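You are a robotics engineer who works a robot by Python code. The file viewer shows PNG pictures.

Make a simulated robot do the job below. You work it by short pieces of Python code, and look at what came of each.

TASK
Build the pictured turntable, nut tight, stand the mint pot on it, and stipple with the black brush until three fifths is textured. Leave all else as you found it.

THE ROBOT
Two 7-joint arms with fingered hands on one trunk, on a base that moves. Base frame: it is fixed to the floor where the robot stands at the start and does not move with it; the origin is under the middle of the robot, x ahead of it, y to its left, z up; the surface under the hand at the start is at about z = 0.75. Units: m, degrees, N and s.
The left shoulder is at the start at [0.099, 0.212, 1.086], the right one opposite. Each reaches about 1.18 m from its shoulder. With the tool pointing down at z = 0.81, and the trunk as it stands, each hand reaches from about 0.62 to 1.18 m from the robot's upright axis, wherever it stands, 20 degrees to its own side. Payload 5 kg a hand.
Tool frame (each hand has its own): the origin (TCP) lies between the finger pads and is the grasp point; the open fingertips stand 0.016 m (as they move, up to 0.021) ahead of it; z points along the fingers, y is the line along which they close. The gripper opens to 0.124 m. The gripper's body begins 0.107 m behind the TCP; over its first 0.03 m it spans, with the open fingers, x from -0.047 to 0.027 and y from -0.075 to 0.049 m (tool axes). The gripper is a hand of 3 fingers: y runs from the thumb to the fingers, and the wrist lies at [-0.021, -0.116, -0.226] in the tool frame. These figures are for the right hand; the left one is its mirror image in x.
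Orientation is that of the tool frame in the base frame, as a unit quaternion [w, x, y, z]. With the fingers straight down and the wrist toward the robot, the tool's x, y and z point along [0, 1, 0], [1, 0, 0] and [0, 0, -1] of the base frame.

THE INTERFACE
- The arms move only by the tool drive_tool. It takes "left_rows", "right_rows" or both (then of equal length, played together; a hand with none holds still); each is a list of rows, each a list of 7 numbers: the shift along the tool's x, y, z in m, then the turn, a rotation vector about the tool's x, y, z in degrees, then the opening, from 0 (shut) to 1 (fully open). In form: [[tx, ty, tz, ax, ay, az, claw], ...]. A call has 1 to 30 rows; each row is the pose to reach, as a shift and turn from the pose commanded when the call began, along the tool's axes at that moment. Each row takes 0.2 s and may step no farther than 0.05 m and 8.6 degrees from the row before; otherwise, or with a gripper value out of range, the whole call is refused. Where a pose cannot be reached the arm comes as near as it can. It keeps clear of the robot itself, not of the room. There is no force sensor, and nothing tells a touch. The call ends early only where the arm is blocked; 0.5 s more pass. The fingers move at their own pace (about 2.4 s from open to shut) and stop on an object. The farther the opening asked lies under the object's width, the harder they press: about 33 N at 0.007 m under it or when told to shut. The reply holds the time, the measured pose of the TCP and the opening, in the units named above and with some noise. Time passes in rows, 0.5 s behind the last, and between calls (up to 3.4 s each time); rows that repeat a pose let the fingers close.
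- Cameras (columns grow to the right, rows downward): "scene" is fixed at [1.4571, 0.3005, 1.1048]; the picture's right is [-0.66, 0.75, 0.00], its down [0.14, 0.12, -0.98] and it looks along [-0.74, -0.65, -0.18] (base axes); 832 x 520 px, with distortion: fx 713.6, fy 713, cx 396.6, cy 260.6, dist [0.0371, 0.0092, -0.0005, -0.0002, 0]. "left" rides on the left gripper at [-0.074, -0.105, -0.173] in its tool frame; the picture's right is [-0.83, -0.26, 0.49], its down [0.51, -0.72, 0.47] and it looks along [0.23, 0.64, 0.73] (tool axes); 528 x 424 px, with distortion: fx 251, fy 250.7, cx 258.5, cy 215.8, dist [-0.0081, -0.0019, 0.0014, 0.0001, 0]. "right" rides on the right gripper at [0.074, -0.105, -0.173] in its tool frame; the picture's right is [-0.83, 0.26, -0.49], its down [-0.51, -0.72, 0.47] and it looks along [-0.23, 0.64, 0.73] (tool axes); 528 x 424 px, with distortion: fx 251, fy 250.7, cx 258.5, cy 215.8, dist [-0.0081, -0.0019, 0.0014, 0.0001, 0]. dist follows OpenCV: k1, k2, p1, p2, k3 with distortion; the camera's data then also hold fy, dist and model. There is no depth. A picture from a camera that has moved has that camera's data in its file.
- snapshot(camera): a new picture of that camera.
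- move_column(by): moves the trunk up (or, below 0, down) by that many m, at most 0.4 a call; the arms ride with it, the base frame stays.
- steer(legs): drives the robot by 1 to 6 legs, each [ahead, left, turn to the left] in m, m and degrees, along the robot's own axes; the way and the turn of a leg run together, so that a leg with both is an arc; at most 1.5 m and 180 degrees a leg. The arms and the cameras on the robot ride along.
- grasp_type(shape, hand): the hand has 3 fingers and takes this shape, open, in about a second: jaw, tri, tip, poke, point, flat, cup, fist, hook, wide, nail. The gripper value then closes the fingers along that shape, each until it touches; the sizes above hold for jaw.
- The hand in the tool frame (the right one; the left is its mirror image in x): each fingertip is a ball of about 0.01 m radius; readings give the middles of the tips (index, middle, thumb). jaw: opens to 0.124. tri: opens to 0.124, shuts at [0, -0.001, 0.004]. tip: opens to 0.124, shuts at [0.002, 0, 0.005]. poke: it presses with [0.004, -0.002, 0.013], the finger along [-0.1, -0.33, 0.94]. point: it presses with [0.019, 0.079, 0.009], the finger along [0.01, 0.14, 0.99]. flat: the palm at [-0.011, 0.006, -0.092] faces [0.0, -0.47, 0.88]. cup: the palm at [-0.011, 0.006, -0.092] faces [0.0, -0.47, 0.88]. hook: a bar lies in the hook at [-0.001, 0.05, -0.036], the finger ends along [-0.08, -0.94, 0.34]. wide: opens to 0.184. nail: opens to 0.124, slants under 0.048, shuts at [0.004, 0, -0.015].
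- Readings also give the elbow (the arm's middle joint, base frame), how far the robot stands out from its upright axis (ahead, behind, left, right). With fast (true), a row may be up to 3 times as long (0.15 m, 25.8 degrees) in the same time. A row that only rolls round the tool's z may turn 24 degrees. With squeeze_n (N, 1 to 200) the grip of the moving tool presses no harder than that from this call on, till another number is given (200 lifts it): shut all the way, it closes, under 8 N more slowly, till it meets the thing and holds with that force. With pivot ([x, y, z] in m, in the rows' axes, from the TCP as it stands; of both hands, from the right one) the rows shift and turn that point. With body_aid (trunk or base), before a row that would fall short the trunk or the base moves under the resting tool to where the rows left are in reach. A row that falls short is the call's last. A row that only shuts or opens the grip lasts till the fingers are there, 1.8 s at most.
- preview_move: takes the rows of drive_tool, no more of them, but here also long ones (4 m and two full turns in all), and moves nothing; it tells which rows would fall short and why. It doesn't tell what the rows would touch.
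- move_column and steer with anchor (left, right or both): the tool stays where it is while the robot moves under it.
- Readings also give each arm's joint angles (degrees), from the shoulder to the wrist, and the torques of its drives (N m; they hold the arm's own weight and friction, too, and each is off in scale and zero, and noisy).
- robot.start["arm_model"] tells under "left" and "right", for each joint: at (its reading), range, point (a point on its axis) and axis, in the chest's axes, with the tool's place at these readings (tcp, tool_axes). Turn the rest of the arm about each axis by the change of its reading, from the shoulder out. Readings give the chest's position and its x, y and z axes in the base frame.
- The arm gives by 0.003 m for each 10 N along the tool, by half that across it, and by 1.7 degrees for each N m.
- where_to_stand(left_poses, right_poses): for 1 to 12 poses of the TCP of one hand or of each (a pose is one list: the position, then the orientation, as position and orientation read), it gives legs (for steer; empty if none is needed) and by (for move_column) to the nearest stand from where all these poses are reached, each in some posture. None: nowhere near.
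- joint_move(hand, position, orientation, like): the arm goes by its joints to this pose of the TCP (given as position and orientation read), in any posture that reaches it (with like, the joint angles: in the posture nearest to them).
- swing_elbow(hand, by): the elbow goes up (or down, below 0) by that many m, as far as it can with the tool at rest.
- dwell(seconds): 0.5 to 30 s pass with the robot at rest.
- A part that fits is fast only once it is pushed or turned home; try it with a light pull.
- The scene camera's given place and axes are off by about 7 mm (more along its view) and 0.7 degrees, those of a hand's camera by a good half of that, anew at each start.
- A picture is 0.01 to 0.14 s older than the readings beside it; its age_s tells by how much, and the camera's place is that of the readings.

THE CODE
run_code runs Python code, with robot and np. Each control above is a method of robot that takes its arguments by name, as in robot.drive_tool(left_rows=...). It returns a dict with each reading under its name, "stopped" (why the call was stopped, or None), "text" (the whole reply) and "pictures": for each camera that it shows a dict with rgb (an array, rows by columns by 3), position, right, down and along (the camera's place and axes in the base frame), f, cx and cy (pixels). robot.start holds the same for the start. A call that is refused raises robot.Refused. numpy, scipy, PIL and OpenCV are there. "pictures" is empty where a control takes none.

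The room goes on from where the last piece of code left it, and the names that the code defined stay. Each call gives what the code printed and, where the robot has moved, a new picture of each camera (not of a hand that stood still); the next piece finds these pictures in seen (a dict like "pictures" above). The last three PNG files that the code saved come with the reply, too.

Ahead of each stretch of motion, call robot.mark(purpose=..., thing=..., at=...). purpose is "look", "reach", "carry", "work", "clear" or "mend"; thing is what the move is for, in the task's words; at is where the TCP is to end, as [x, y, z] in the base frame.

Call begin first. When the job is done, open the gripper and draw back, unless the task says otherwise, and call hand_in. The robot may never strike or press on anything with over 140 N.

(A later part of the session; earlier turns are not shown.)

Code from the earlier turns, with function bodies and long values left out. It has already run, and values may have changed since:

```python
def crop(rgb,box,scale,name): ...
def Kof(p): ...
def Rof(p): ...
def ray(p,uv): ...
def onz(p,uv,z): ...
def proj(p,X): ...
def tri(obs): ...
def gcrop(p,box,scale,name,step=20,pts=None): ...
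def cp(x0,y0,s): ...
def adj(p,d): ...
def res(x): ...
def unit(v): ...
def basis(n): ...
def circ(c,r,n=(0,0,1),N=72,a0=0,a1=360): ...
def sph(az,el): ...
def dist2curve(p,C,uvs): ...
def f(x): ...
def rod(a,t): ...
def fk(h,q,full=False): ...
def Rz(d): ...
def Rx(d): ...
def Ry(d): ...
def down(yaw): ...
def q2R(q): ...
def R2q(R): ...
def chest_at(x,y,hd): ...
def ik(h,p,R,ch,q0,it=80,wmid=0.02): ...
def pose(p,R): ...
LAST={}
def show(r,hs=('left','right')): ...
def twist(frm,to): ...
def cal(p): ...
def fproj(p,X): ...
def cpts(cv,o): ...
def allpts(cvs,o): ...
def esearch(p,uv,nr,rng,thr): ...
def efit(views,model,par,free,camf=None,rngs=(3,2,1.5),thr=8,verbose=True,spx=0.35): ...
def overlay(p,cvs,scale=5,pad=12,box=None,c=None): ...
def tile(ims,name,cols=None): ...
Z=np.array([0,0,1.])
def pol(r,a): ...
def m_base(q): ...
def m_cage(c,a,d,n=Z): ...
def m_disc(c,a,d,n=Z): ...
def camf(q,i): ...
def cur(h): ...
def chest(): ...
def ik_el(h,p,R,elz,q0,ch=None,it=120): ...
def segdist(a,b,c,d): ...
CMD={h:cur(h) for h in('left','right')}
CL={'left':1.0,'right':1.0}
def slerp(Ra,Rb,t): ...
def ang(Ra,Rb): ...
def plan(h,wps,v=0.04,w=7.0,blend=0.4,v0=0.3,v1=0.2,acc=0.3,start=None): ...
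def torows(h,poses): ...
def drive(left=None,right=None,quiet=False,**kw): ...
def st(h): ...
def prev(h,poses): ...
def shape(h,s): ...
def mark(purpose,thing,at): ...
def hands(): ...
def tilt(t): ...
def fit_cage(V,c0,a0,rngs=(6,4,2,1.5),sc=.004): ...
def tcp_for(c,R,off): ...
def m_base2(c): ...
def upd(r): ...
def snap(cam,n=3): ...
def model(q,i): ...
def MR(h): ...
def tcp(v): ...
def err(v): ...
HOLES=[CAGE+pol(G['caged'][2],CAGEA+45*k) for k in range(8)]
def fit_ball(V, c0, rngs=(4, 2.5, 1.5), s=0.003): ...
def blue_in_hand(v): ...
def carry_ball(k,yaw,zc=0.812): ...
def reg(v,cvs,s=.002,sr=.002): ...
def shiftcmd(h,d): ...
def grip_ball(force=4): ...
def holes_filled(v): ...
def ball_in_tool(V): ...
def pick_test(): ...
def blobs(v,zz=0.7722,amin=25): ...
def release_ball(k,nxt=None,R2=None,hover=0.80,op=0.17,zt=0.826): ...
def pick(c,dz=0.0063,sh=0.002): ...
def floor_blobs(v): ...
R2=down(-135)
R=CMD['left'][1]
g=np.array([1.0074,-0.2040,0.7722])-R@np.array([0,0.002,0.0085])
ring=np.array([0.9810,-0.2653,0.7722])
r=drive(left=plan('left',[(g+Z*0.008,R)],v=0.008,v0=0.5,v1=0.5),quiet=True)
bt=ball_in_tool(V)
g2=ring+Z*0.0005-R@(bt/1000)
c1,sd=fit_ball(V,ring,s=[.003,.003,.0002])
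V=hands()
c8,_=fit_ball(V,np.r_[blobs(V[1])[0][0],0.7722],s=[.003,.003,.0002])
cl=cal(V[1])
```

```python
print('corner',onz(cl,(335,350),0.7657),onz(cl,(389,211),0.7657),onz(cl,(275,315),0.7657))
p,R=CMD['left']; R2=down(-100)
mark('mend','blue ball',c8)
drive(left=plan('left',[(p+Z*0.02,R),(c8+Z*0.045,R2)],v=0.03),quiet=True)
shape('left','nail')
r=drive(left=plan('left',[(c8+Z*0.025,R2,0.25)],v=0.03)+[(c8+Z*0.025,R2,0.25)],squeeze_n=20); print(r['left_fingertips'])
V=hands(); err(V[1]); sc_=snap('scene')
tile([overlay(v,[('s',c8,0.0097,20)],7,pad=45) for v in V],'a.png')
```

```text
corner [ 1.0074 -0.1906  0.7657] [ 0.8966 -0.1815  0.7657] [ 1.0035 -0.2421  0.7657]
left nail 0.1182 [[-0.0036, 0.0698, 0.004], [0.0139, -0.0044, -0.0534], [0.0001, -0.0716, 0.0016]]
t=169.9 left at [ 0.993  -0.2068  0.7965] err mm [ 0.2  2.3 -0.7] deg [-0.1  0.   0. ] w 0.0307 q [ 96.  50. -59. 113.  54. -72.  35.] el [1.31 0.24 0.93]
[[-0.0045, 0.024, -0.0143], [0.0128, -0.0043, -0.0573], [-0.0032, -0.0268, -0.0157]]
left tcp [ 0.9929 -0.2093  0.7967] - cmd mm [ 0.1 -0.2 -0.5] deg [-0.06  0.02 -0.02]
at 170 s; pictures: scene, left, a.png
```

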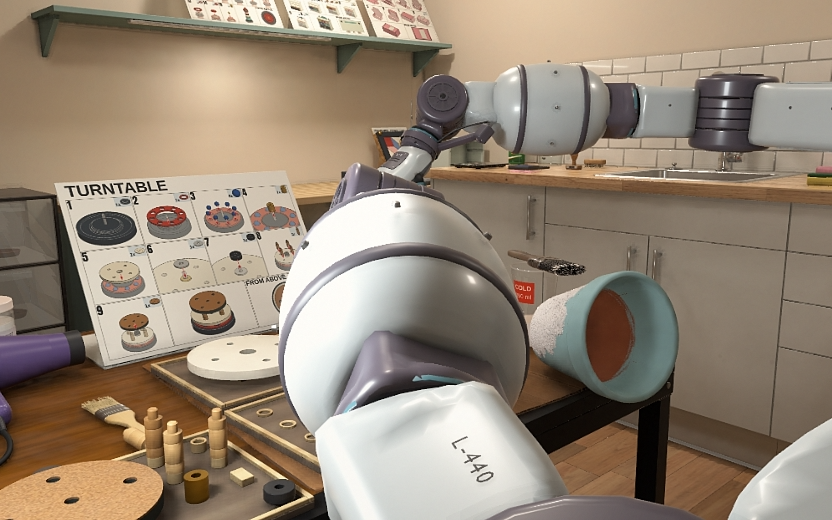

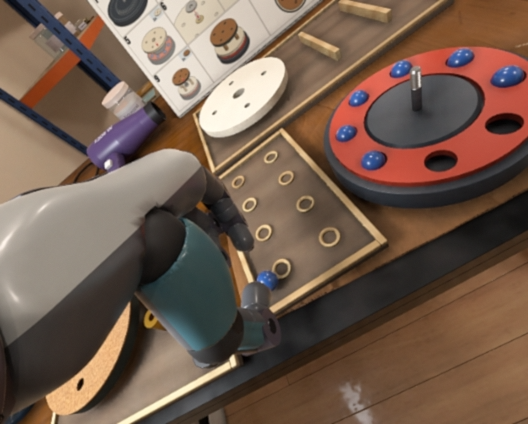

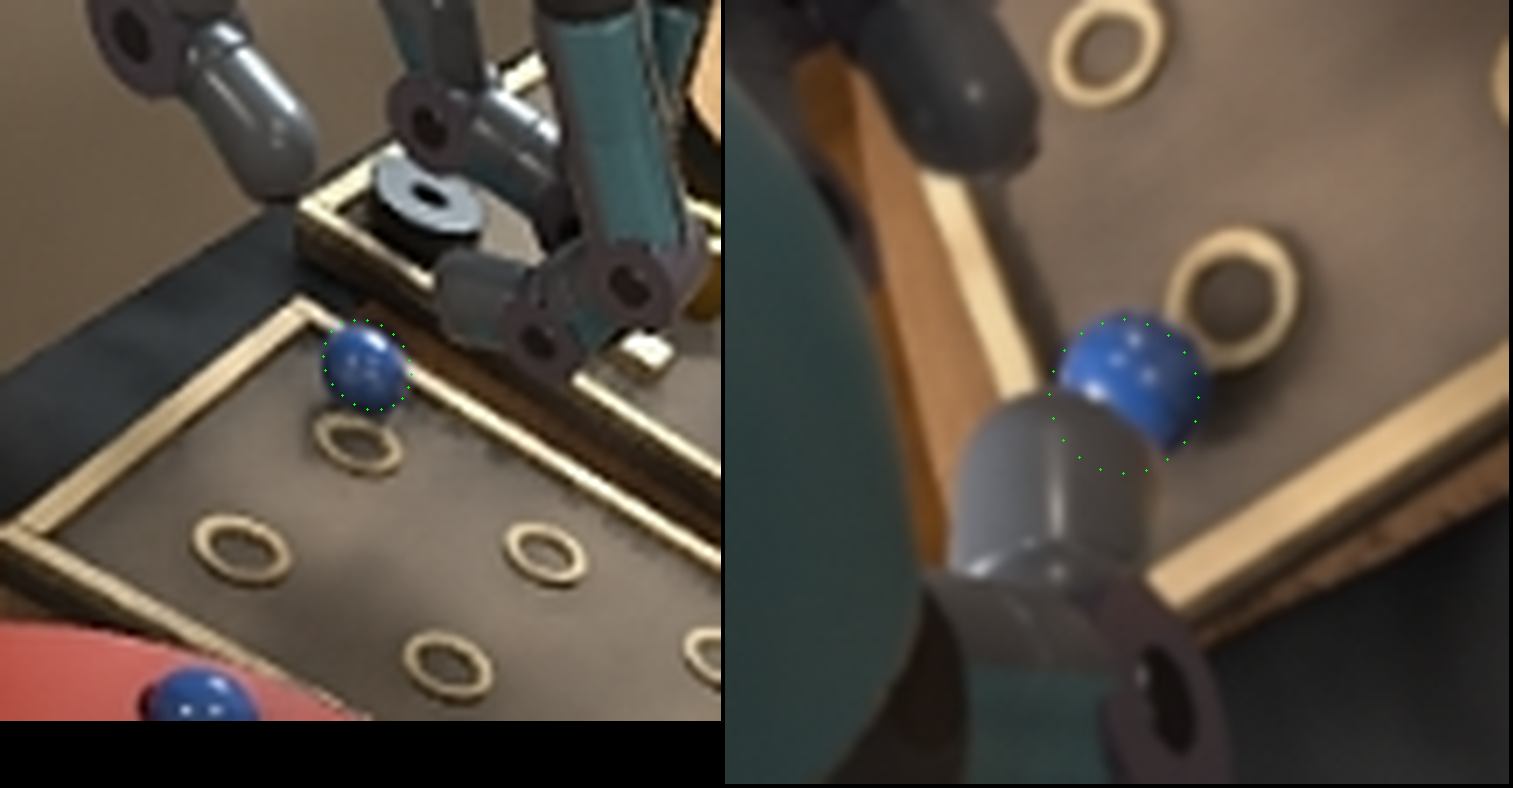

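```python
R=CMD['left'][1]; cb=np.array([0.9926,-0.2098,0.7722])
g=np.r_[cb[:2],0.7622]+R[:,0]*0.0036+R[:,1]*0.0006
r=drive(left=plan('left',[(g,R,0.22)],v=0.012,v1=0.15),quiet=True); print(r['left_fingertips'])
V=hands(); err(V[1]); ims=[overlay(v,[('s',cb,0.0097,20)],5,pad=45) for v in V]
r=drive(left=[(g,R,0.0)],squeeze_n=3,quiet=True); print(r['left_fingertips'])
r=drive(left=plan('left',[(g+Z*0.008,R)],v=0.008,v0=0.5,v1=0.5),quiet=True); print(r['left_fingertips'],r['left_width'])
V=hands(); c,sd=fit_ball(V,cb+Z*0.008); print(c,R.T@(c-tcp(V[1])[0]))
tile(ims+[overlay(v,[('s',c,0.0097,20)],5,pad=45) for v in V],'a.png',2)
```

```text
[[-0.0058, 0.0227, -0.014], [0.0128, -0.0043, -0.0573], [-0.0028, -0.0238, -0.016]]
left tcp [ 0.9951 -0.2121  0.7627] - cmd mm [-0.9 -1.1  0.5] deg [-0.07  0.03 -0.04]
[[-0.0049, 0.0159, -0.0151], [0.0124, -0.0036, -0.0598], [-0.0031, -0.021, -0.016]]
[[-0.0045, 0.0152, -0.0153], [0.0135, -0.0043, -0.0652], [-0.0029, -0.0198, -0.0155]] 0.0134
fit: [('right', 31, 36, 0.31), ('left', 21, 36, 0.2)]
[ 0.9923 -0.2075  0.7785] [-0.0046 -0.0022 -0.0083]
at 176 s; pictures: scene, left, a.png
```

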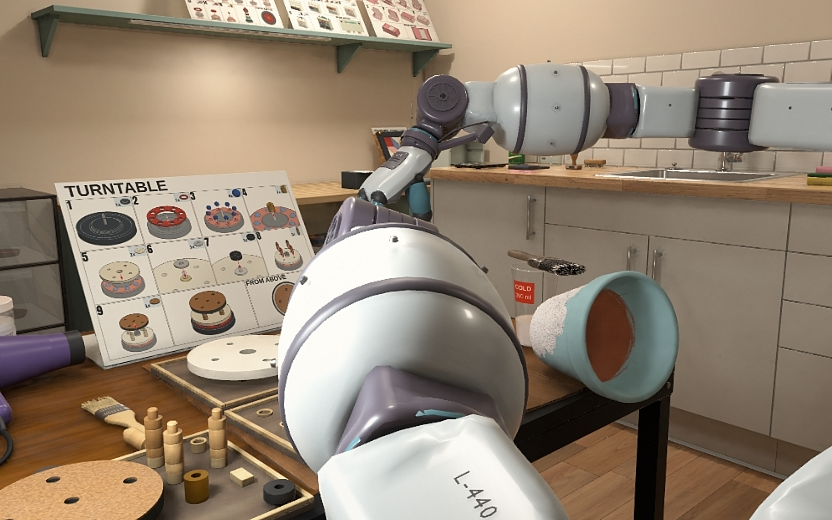

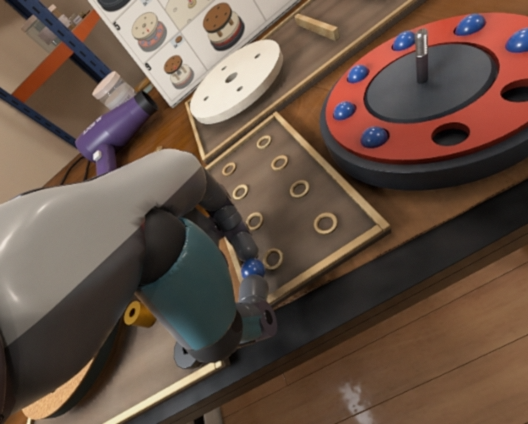

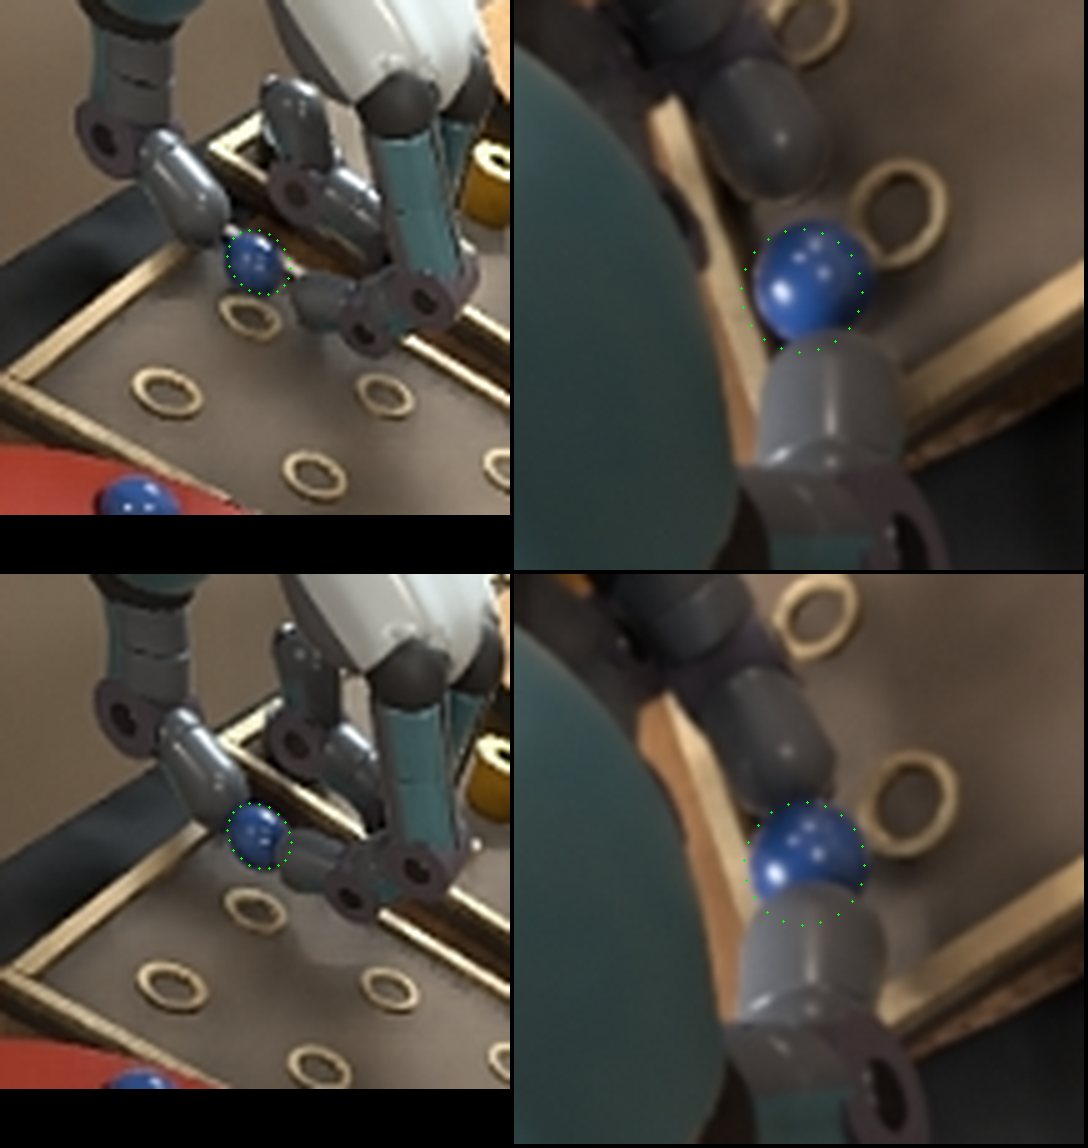

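```python
cl=cal(V[1])
q=efit([V[1],V[0]],lambda q,i:[('c',np.r_[q['c'],0.7645],Z,0.0085,'all',20),('c',np.r_[q['c'],0.7645],Z,0.0058,'all',16)],dict(c=onz(cl,(299.5,187.5),0.7645)[:2]),dict(c=.002)); ring=np.r_[q['c'],0.7722]; print(ring,onz(cl,(299.5,187.5),0.7645))
p,R=CMD['left']; on=np.array([-0.0040,-0.0015,-0.0088])
g2=ring+Z*0.0005-R@on
mark('carry','blue ball',g2)
r=drive(left=plan('left',[(np.r_[g2[:2],p[2]+0.001],R),(g2,R)],v=0.018,v1=0.15),quiet=True); print(r['left_fingertips'])
V=hands(); c,sd=fit_ball(V,ring); print(c-ring,R.T@(c-tcp(V[1])[0]))
tile([overlay(v,[('s',ring,0.0097,20)],6,pad=45) for v in V],'a.png',2)
```

```text
fit: [('left', 29, 36, 0.49), ('right', 35, 36, 0.33)]
[ 0.9168 -0.2572  0.7722] [ 0.9171 -0.257   0.7645]
[[-0.0045, 0.0152, -0.0153], [0.0135, -0.0043, -0.0652], [-0.004, -0.0201, -0.017]]
fit: [('right', 28, 36, 0.42), ('left', 26, 36, 0.4)]
[0.0003 0.0023 0.0013] [-0.005  -0.0031 -0.01  ]
at 179 s; pictures: scene, left, a.png
```

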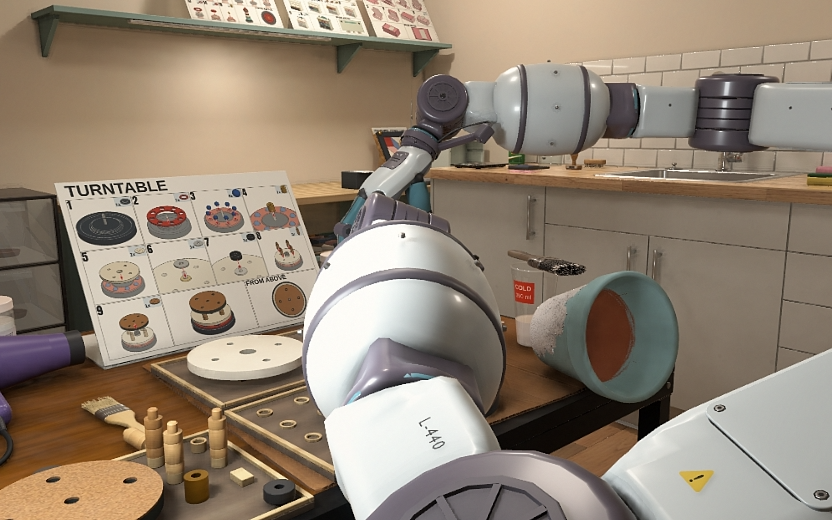

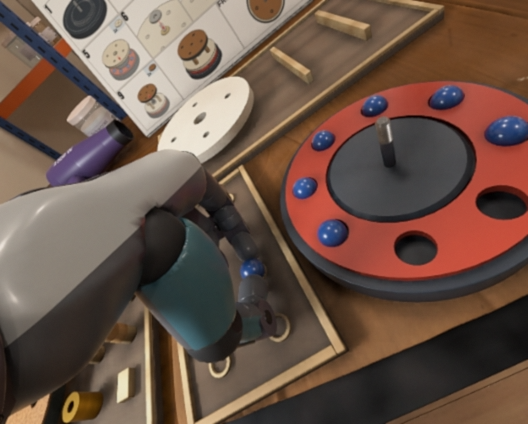

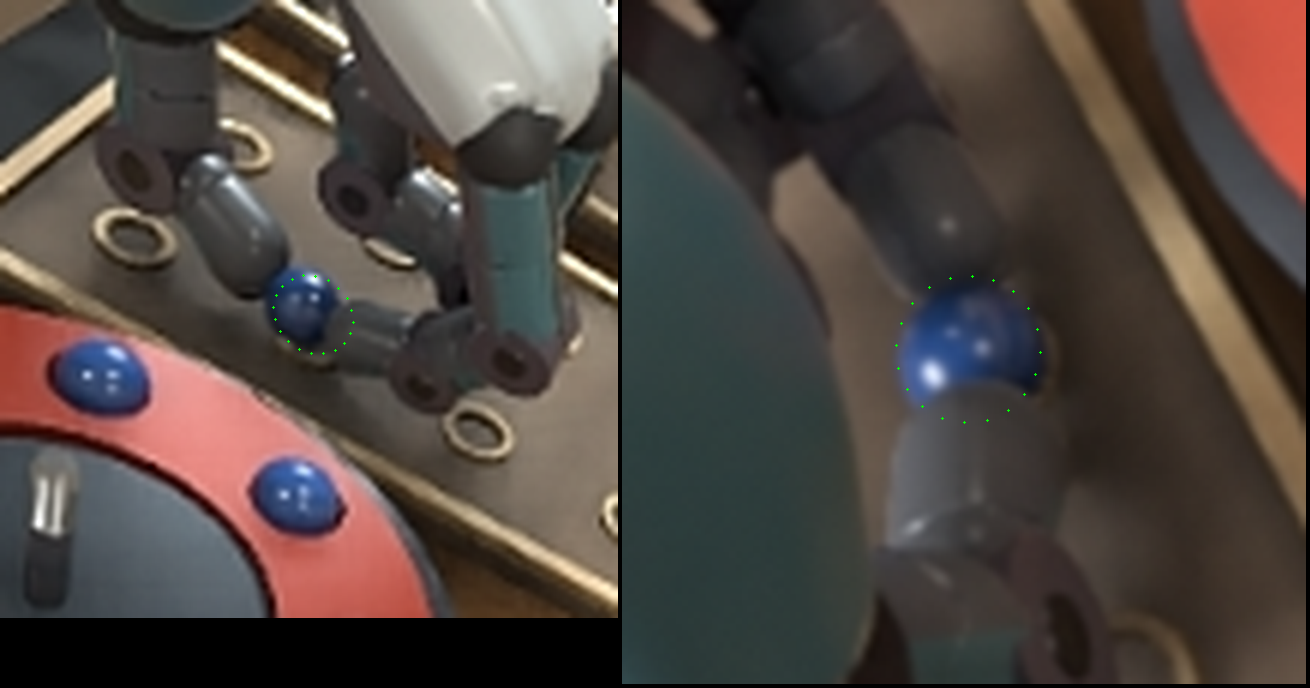

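```python
p,R=CMD['left']; g=np.r_[(ring-R@np.array([-0.0042,-0.002,0]))[:2],0.7578]
r=drive(left=[(p,R,0.22),(g,R,0.22),(g,R,0.22)],quiet=True,squeeze_n=20); err(snap('left'))
r=drive(left=[(g,R,0.0)],squeeze_n=4,quiet=True); print(r['left_fingertips'])
r=drive(left=plan('left',[(g+Z*0.012,R)],v=0.008,v0=0.5,v1=0.5),quiet=True); print(r['left_fingertips'],r['left_width'])
V=hands(); c,sd=fit_ball(V,ring+Z*0.012); print(c,R.T@(c-tcp(V[1])[0]),R.T@(c-CMD['left'][0]))
tile([overlay(v,[('s',c,0.0097,20)],7,pad=40) for v in V],'a.png',2)
```

```text
left tcp [ 0.9213 -0.2607  0.7565] - cmd mm [ 0.7 -0.8 -1.3] deg [-0.17  0.06 -0.1 ]
[[-0.0052, 0.0182, -0.0146], [0.013, -0.004, -0.0599], [-0.0029, -0.0203, -0.0176]]
[[-0.005, 0.0159, -0.0147], [0.0122, -0.0038, -0.0663], [-0.0024, -0.02, -0.0178]] 0.0151
fit: [('right', 33, 36, 0.63), ('left', 21, 36, 0.3)]
[ 0.9169 -0.256   0.7833] [-0.0048 -0.0028 -0.0146] [-0.0043 -0.0032 -0.0135]
at 185 s; pictures: scene, left, a.png
```

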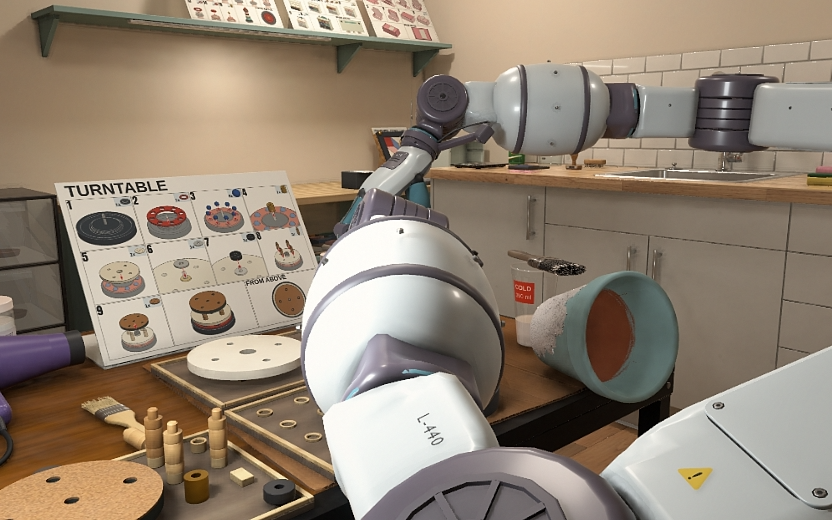

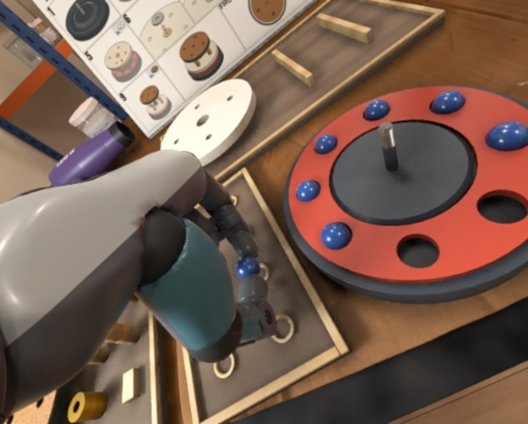

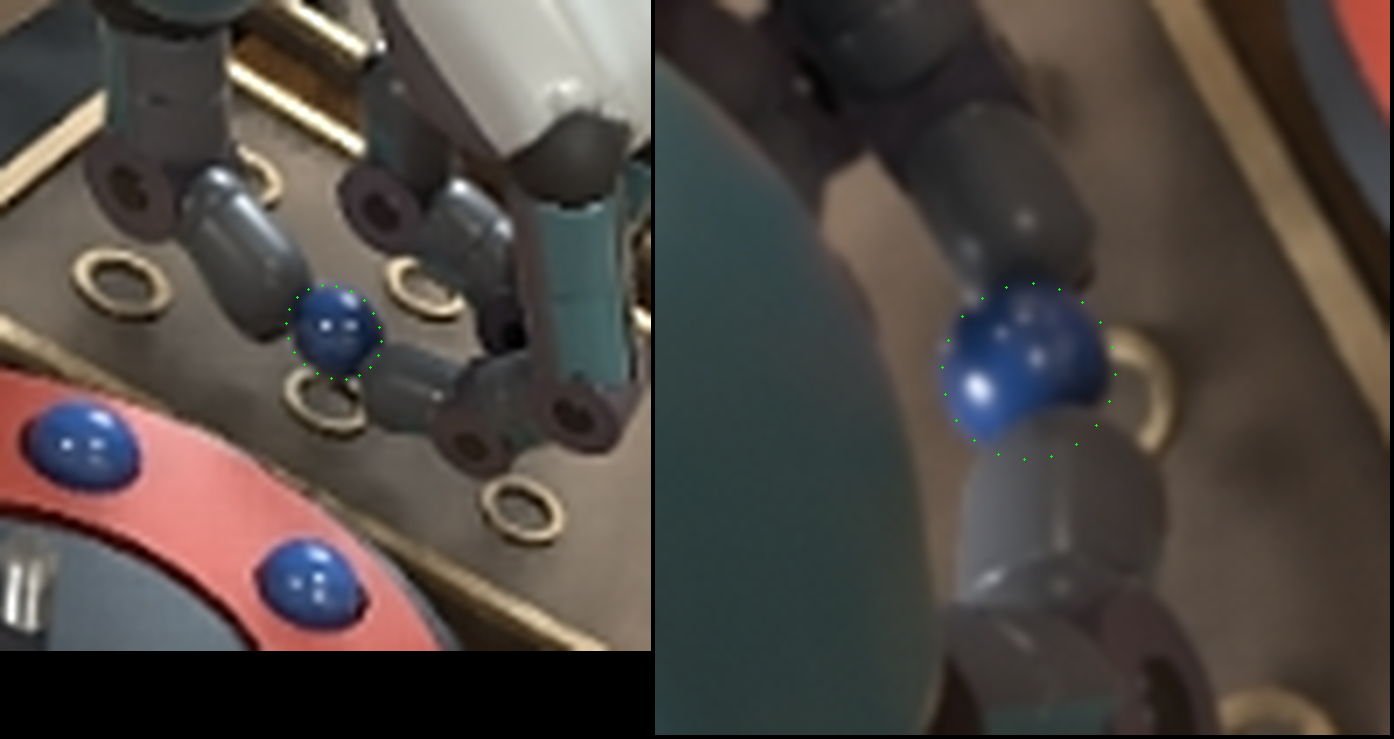

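```python
on=np.array([-0.0046,-0.003,-0.0142])
def carry_nail(k,yaw,via=[]):
    p,R=CMD['left']; R2=down(yaw); tg=HOLES[k]+Z*0.0115-R2@on
    mark('carry','blue ball',tg)
    r=drive(left=plan('left',via+[(np.r_[tg[:2],0.803],R2),(tg,R2)],v=0.022,blend=0.45,v1=0.1,acc=0.25),quiet=True); print(r['left_fingertips'])
    V=hands(); err(V[1]); c,sd=fit_ball(V,HOLES[k]+Z*0.0115); print('ball-hole',((c-HOLES[k])*1000).round(1))
    tile([overlay(v,[('s',c,0.0097,20),('c',HOLES[k],Z,0.0105,'all',20)],7,pad=35) for v in V],'a.png',2); return V,c
p,R=CMD['left']
V,c=carry_nail(0,-89,[(np.r_[p[:2],0.803],R)])
```

```text
[[-0.005, 0.0159, -0.0147], [0.0122, -0.0038, -0.0663], [-0.0024, -0.02, -0.0178]]
left tcp [ 0.8282 -0.195   0.7815] - cmd mm [ 2.1  0.7 -1. ] deg [ 0.05 -0.06 -0.2 ]
fit: [('right', 27, 36, 0.5), ('left', 19, 36, 0.16)]
ball-hole [ 1.2  0.8 11.2]
at 188 s; pictures: scene, left, a.png
```

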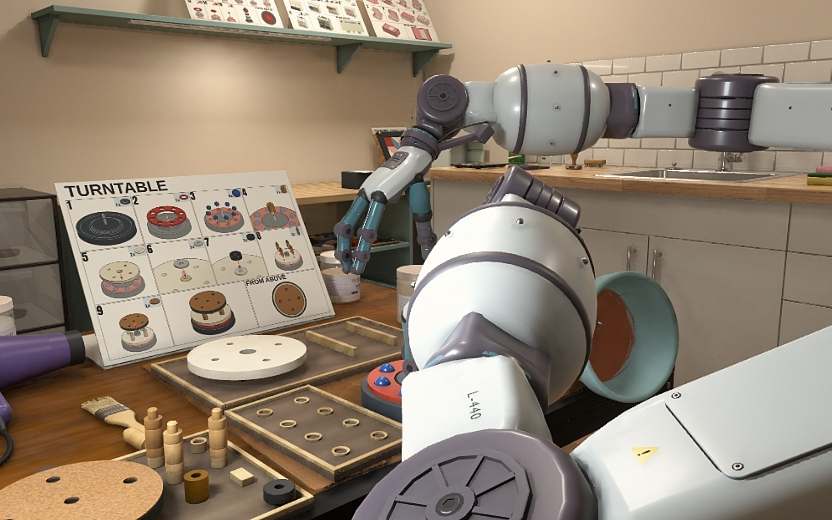

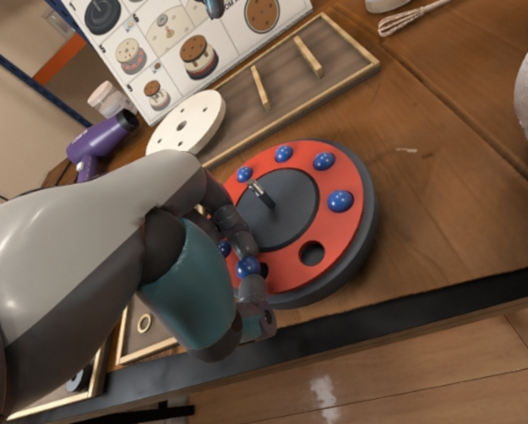

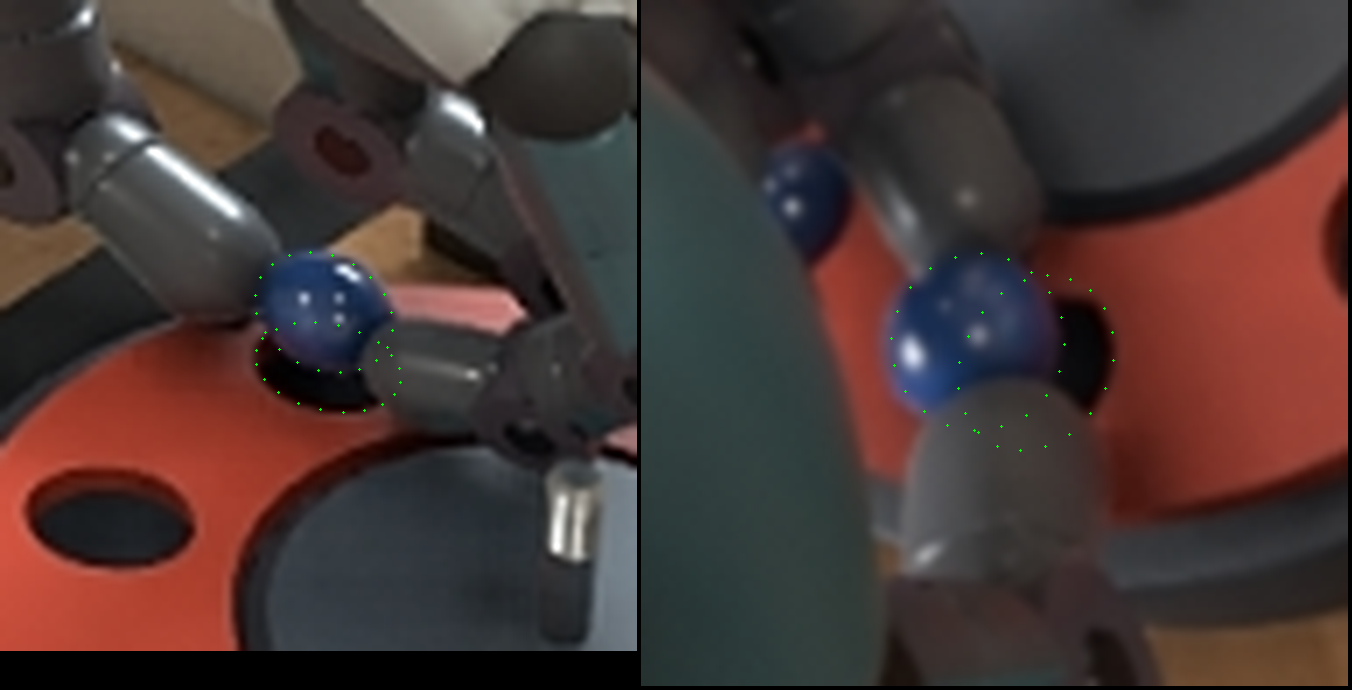

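```python
p,R=CMD['left']; p=p+[-0.001,-0.0004,0]
drive(left=[(p,R,0.0),(p,R,0.22)],quiet=True,squeeze_n=20)
FB=np.array([0.908,0.051,0.0097])
mark('mend','dropped blue ball',FB)
Rf=down(-100)
drive(left=plan('left',[(p+Z*0.05,R,0.24),((0.895,0.04,0.84),Rf,0.26),((0.905,0.08,0.70),Rf,0.26)],v=0.045))
V=hands(); print(holes_filled(V[0]),floor_blobs(V[1])[-3:])
for Rf in (down(-100),down(-100)@Rx(10),down(-120)):
    prev('left',plan('left',[(FB+[0,0,0.3],Rf),(FB-Z*0.015,Rf)]))
```

```text
t=193.2 left at [ 0.8808 -0.0134  0.8361] err mm [-24.2 -93.4 136.1] deg [ 0.2 -0.   2.5] w 0.0315 q [ 94.  50. -59. 144.  48. -92.  61.] el [1.31 0.25 0.92]
[1, 0, 1, 1, 1, 1, 1, 1] [(array([234.6, 160. ]), 64, array([ 0.955, -1.355,  0.01 ])), (array([258. , 161.4]), 78, array([ 0.833, -1.182,  0.01 ])), (array([387.5, 374.2]), 24, array([0.906, 0.051, 0.01 ]))]
every row is in reach
left fingertips at the last pose, as now bent (base frame): [[0.875, -0.06, 0.148], [0.896, -0.033, 0.191], [0.884, -0.009, 0.151]]
every row is in reach
left fingertips at the last pose, as now bent (base frame): [[0.875, -0.062, 0.144], [0.894, -0.043, 0.19], [0.882, -0.012, 0.155]]
every row is in reach
left fingertips at the last pose, as now bent (base frame): [[0.867, -0.056, 0.148], [0.896, -0.038, 0.19], [0.893, -0.011, 0.151]]
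at 193 s; pictures: scene, left
```

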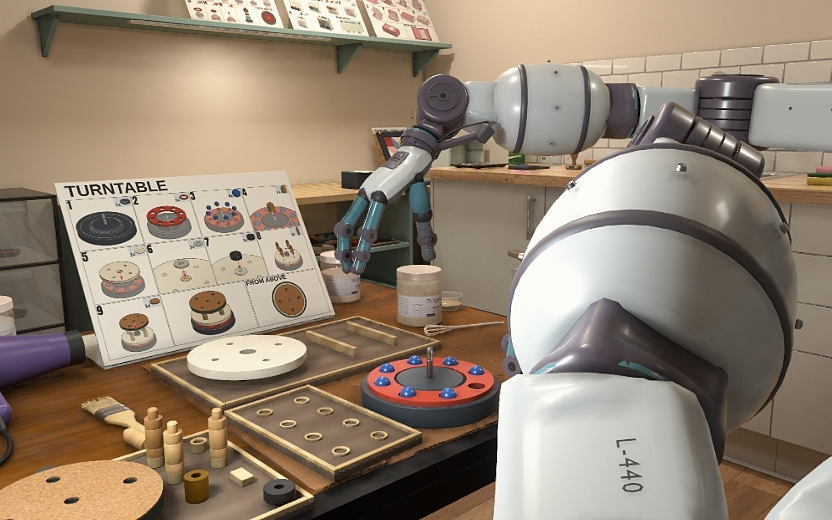

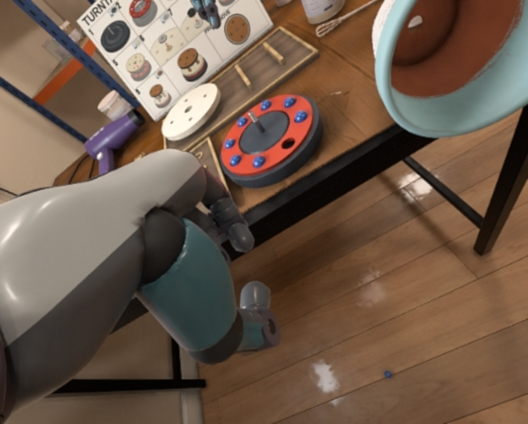

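```python
print(LAST['text'][:600])
r=robot.preview_move(left_rows=[[0,0,0,0,0,0,0.26]]); print(r['text'], {k:v for k,v in r.items() if k not in('text','pictures')})
print(LAST['left_fingertips'])
def resync(h):
    v=snap(h,1); p,R=tcp(v); p2,R2=cur(h); CMD[h]=((p*2+p2)/3,slerp(R,R2,0.5))
resync('left'); print(CMD['left'][0], np.array(LAST['left_fingertips'])@CMD['left'][1].T+CMD['left'][0])
```

```text
t: 193.2
left_position: [0.8808, -0.0134, 0.8361]
left_orientation: [-0.002, 0.998, -0.065, 0.0]
left_width: 0.0315
left_shape: nail
left_fingertips: [[-0.0037, 0.0258, -0.0149], [0.013, -0.0036, -0.0574], [-0.0031, -0.0261, -0.0165]]
left_joint angles: [94.1, 50.2, -59.4, 143.9, 48.3, -92.0, 60.8]
left_joint torques: [30.53, 7.67, 17.29, 1.64, -0.28, 0.41, 0.02]
left_elbow: [1.3147, 0.2463, 0.9237]
left hand out of reach, approached as far as the arm can: row 8 (row 8: joint 4 at its end (1 is at the shoulder); short by 0.041 m and 2.0 degrees)
right_position: [0.6648, -0.4203, 0.8982]
right_
every row is in reach
left fingertips at the last pose, as now bent (base frame): [[0.871, -0.035, 0.854], [0.892, -0.008, 0.896], [0.879, 0.016, 0.856]] {'stopped': None, 'every row is in reach': '', 'left fingertips at the last pose, as now bent (base frame)': [[0.871, -0.035, 0.854], [0.892, -0.008, 0.896], [0.879, 0.016, 0.856]]}
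[[-0.0037, 0.0258, -0.0149], [0.013, -0.0036, -0.0574], [-0.0031, -0.0261, -0.0165]]
[ 0.8813 -0.0128  0.8364] [[ 0.8743 -0.038   0.8512]
 [ 0.8947 -0.0112  0.8938]
 [ 0.8817  0.0134  0.853 ]]
at 195 s; pictures: scene
```

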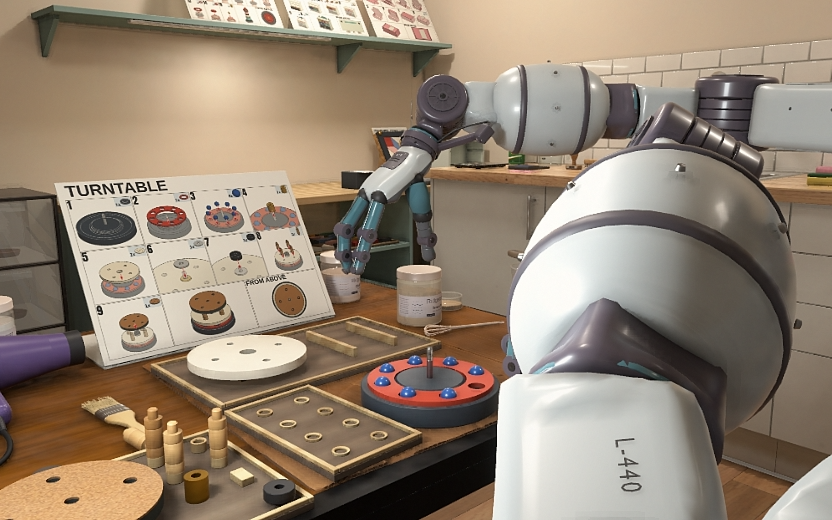

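```python
def drive(left=None,right=None,quiet=False,**kw):
    P={h:list(p) for h,p in(('left',left),('right',right)) if p}; n=max(len(p) for p in P.values())
    for h in P: P[h]+=[P[h][-1]]*(n-len(P[h]))
    i=0
    while i<n:
        j=min(n,i+30)
        for k in range(i+1,j):
            if any(ang(CMD[h][1],P[h][k][1])>170 for h in P): j=k; break
        r=upd(robot.drive_tool(**{h+'_rows':torows(h,P[h][i:j]) for h in P},**kw))
        for h in P: CMD[h]=P[h][j-1][:2]; CL[h]=float(np.clip(P[h][j-1][2],0,1))
        i=j
        odd=[l for l in r['text'].split('\n') if not l.startswith(('t:','left_','right_','trunk travel','robot x','stands out','chest '))]
        if odd: print('NOTE',odd)
        if r['stopped'] or any('out of reach' in l or 'short' in l for l in odd):
            for h in P: resync(h); st(h)
            raise RuntimeError('move ended early: %s %s'%(r['stopped'],odd))
    if not quiet:
        for h in P: st(h)
    return r
Rf=down(-110)
wp=[((0.96,-0.015,0.80),Rf),((0.96,0.03,0.62),Rf),((0.925,0.07,0.35),Rf),(FB+[0,0,0.10],Rf)]
prev('left',plan('left',wp+[(FB-Z*0.015,Rf)]))
for Rg in (Rf@Rx(10),Rf@Rx(-10),down(-80)):
    prev('left',plan('left',wp+[(FB-Z*0.015,Rg)]))
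```

```text
every row is in reach
left fingertips at the last pose, as now bent (base frame): [[0.893, 0.031, 0.012], [0.919, 0.054, 0.054], [0.912, 0.08, 0.014]]
every row is in reach
left fingertips at the last pose, as now bent (base frame): [[0.892, 0.029, 0.008], [0.916, 0.044, 0.054], [0.911, 0.077, 0.019]]
left hand would fall short: row 26 (row 26: the arm is stretched; short by 0.003 m and 0.0 degrees; the last pose is in reach with the trunk moved by -0.1 m; with body_aid the robot looks for a place from which the rows are in reach)
left fingertips at the last pose, as now bent (base frame): [[0.894, 0.034, 0.017], [0.923, 0.063, 0.053], [0.913, 0.082, 0.01]]
every row is in reach
left fingertips at the last pose, as now bent (base frame): [[0.906, 0.028, 0.012], [0.918, 0.061, 0.054], [0.898, 0.079, 0.014]]
at 198 s; pictures: scene
```

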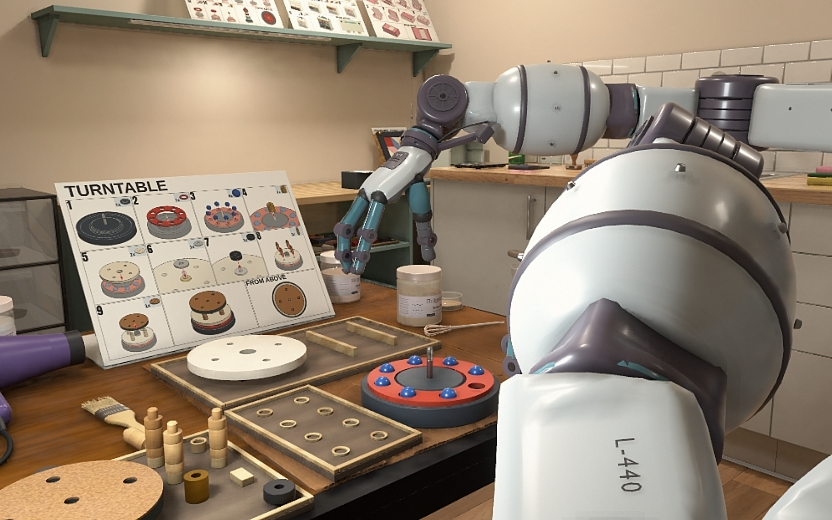

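```python
Rf=down(-105)
mark('mend','dropped blue ball',FB)
drive(left=plan('left',[((0.96,-0.015,0.80),Rf),((0.96,0.03,0.62),Rf),((0.925,0.07,0.35),Rf),(FB+[0.005,-0.003,0.12],Rf),(FB+[0.005,-0.003,0.035],Rf)],v=0.048,v1=0.12))
show(LAST)
v=snap('left'); err(v)
c,sd=fit_ball([v],FB,rngs=(9,5,2.5,1.5),s=[.006,.006,.0005]); print(c,sd)
tile([overlay(v,[('s',c,0.0097,20)],7,pad=45)],'a.png',2)
```

```text
NOTE ["left joints allow a turn about the tool's z of: [70.0, -40.0]"]
t=202.4 left at [0.9115 0.0513 0.0462] err mm [-1.5  3.3  1.5] deg [ 0.   0.2 -0.2] w 0.0316 q [ 44.  19. -56.  48. -29.  -6.  62.] el [1.05 0.4  0.63]
t 202.4 stopped None base [0.6818, 0.504, -77.5] chest [0.7007, 0.4244, 1.0972]
left [0.9115, 0.0513, 0.0462] [0.0, 0.991, -0.132, -0.002] w 0.0316 q [43.8, 18.8, -56.2, 48.4, -28.8, -5.7, 61.8] el [1.0534, 0.4027, 0.6304]
right [0.6647, -0.4199, 0.8994] [0.001, 0.765, 0.644, -0.002] w 0.1144 q [-49.8, 136.7, 88.0, 72.5, 117.2, -63.1, -44.2] el [0.2788, -0.0651, 1.1112]
left tcp [0.9123 0.0494 0.0469] - cmd mm [-0.7  1.4  2.2] deg [ 0.04  0.2  -0.28]
fit: [('left', 20, 36, 0.1)]
[0.9057 0.0465 0.0097] [0.0003 0.0004 0.0005]
at 202 s; pictures: scene, left, a.png
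```

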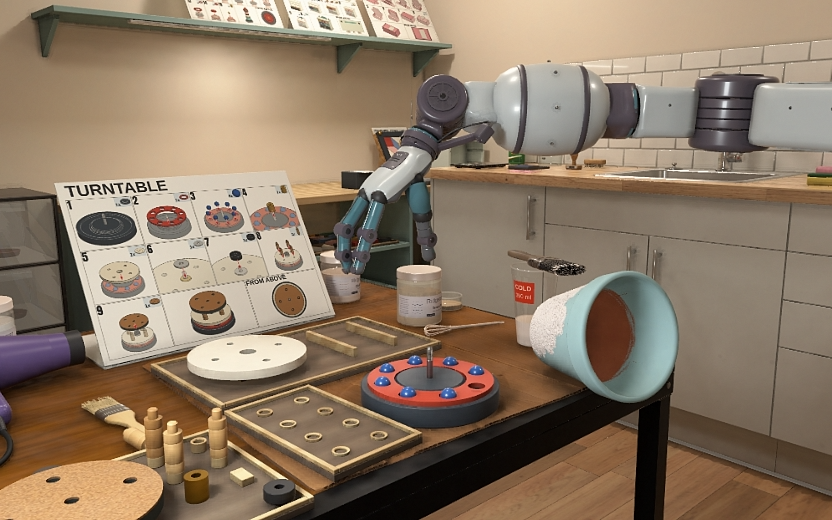

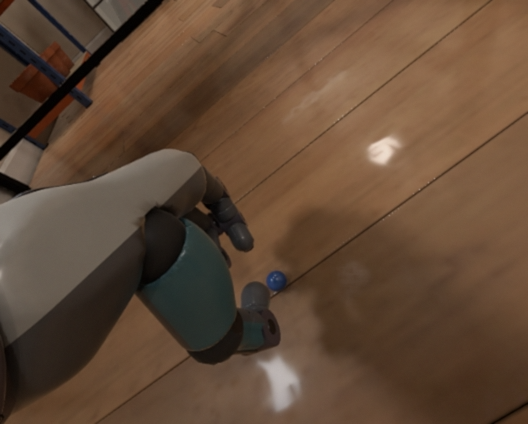

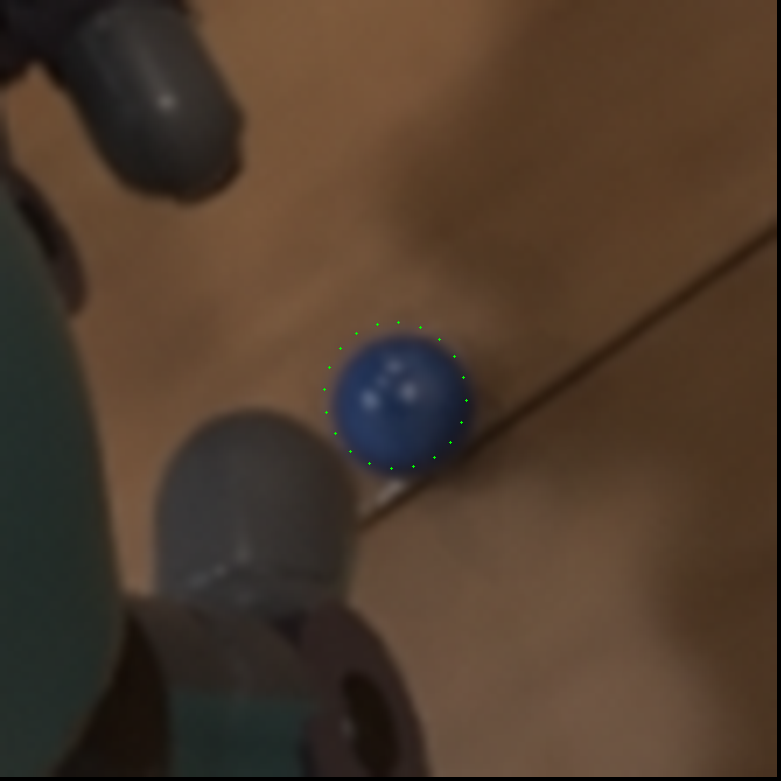

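```python
def fit_ball2(V,c0,s,rngs=(4,2.5,1.5)):
    q=efit(V,lambda q,i:[('s',q['c'],0.0097,36)],dict(c=c0),dict(c=s),rngs=rngs,thr=4); return q['c']
c=fit_ball2([v],c,[.004,.004,.0003]); print(c)
e=np.array([-0.0009,0.0015,0.002]); shiftcmd('left',e)
R=CMD['left'][1]; rel=c-tcp(v)[0]; print('rel tool',R.T@rel)
g=CMD['left'][0]+np.r_[rel[:2],0]-R@np.array([-0.0042,-0.0015,0]); g[2]=0.002
drive(left=plan('left',[(g+Z*0.015,R,0.25),(g,R,0.25)],v=0.015,v1=0.12),quiet=True)
v=snap('left'); err(v); c2=fit_ball2([v],c,[.004,.004,.0003]); print(c2,'in tool',R.T@(c2-tcp(v)[0]),LAST['left_fingertips'])
tile([overlay(v,[('s',c2,0.0097,20)],7,pad=45)],'a.png',2)
```

```text
fit: [('left', 32, 36, 0.2)]
[0.9056 0.0487 0.0097]
rel tool [-0.0062  0.0024  0.0372]
NOTE ["left joints allow a turn about the tool's z of: [20.0, -20.0]"]
left tcp [0.9067 0.0465 0.0039] - cmd mm [-2.4  0.2  1.9] deg [-0.02  0.24 -0.12]
fit: [('left', 34, 36, 0.28)]
[0.9045 0.0472 0.0096] in tool [-0.0023 -0.0002 -0.0057] [[-0.0037, 0.0258, -0.0149], [0.013, -0.0036, -0.0574], [-0.0031, -0.0261, -0.0165]]
at 206 s; pictures: scene, left, a.png
```

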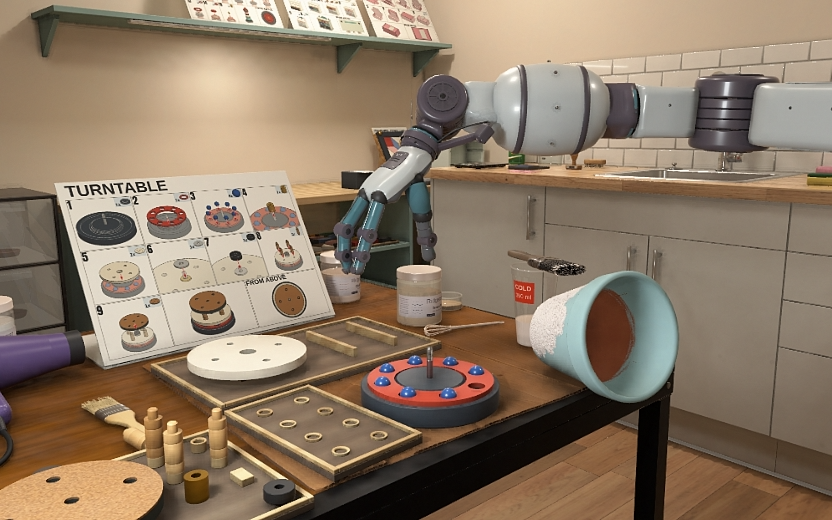

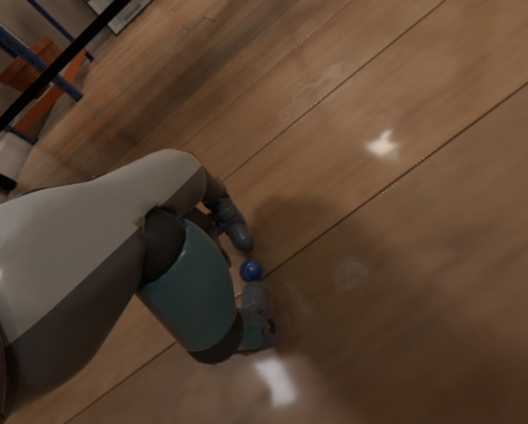

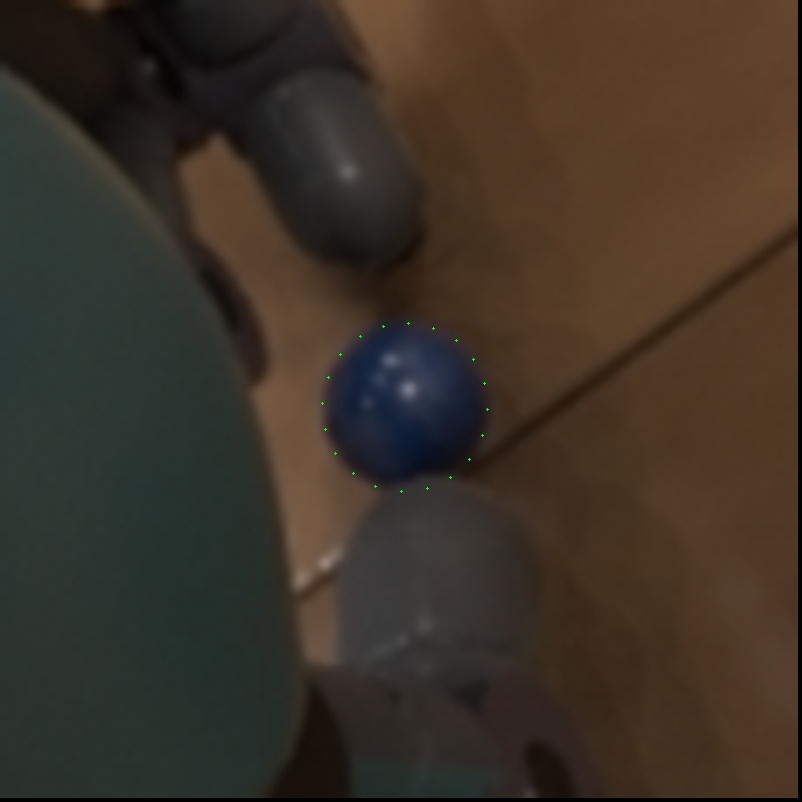

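```python
p,R=CMD['left']; g=p+R[:,0]*0.0012; g[2]=-0.0058
drive(left=plan('left',[(g,R,0.23)],v=0.005),quiet=True)
v=snap('left'); err(v); c2=fit_ball2([v],c,[.004,.004,.0003]); print('in tool',R.T@(c2-tcp(v)[0]))
r=drive(left=[(g,R,0.0)],squeeze_n=4,quiet=True); print(r['left_fingertips'])
r=drive(left=plan('left',[(g+Z*0.03,R)],v=0.01,v0=0.5,v1=0.5),quiet=True); print(r['left_fingertips'],r['left_width'])
v=snap('left'); pt,Rt=tcp(v)
tile([overlay(v,[('s',pt+Rt@on,0.0097,20)],8,pad=40)],'a.png',2)
```

```text
NOTE ["left joints allow a turn about the tool's z of: [10.0, -20.0]"]
left tcp [ 0.9102  0.0464 -0.005 ] - cmd mm [-0.1  0.5  0.8] deg [-0.1   0.25 -0.21]
fit: [('left', 34, 36, 0.39)]
in tool [-0.005  -0.0014 -0.0146]
NOTE ["left joints allow a turn about the tool's z of: [10.0, -20.0]"]
[[-0.0057, 0.0162, -0.0151], [0.0133, -0.0043, -0.0629], [-0.0033, -0.0209, -0.0175]]
NOTE ["left joints allow a turn about the tool's z of: [40.0, -20.0]"]
[[-0.0057, 0.0162, -0.0151], [0.0128, -0.0036, -0.0658], [-0.0039, -0.0199, -0.0172]] 0.0154
at 213 s; pictures: scene, left, a.png
```

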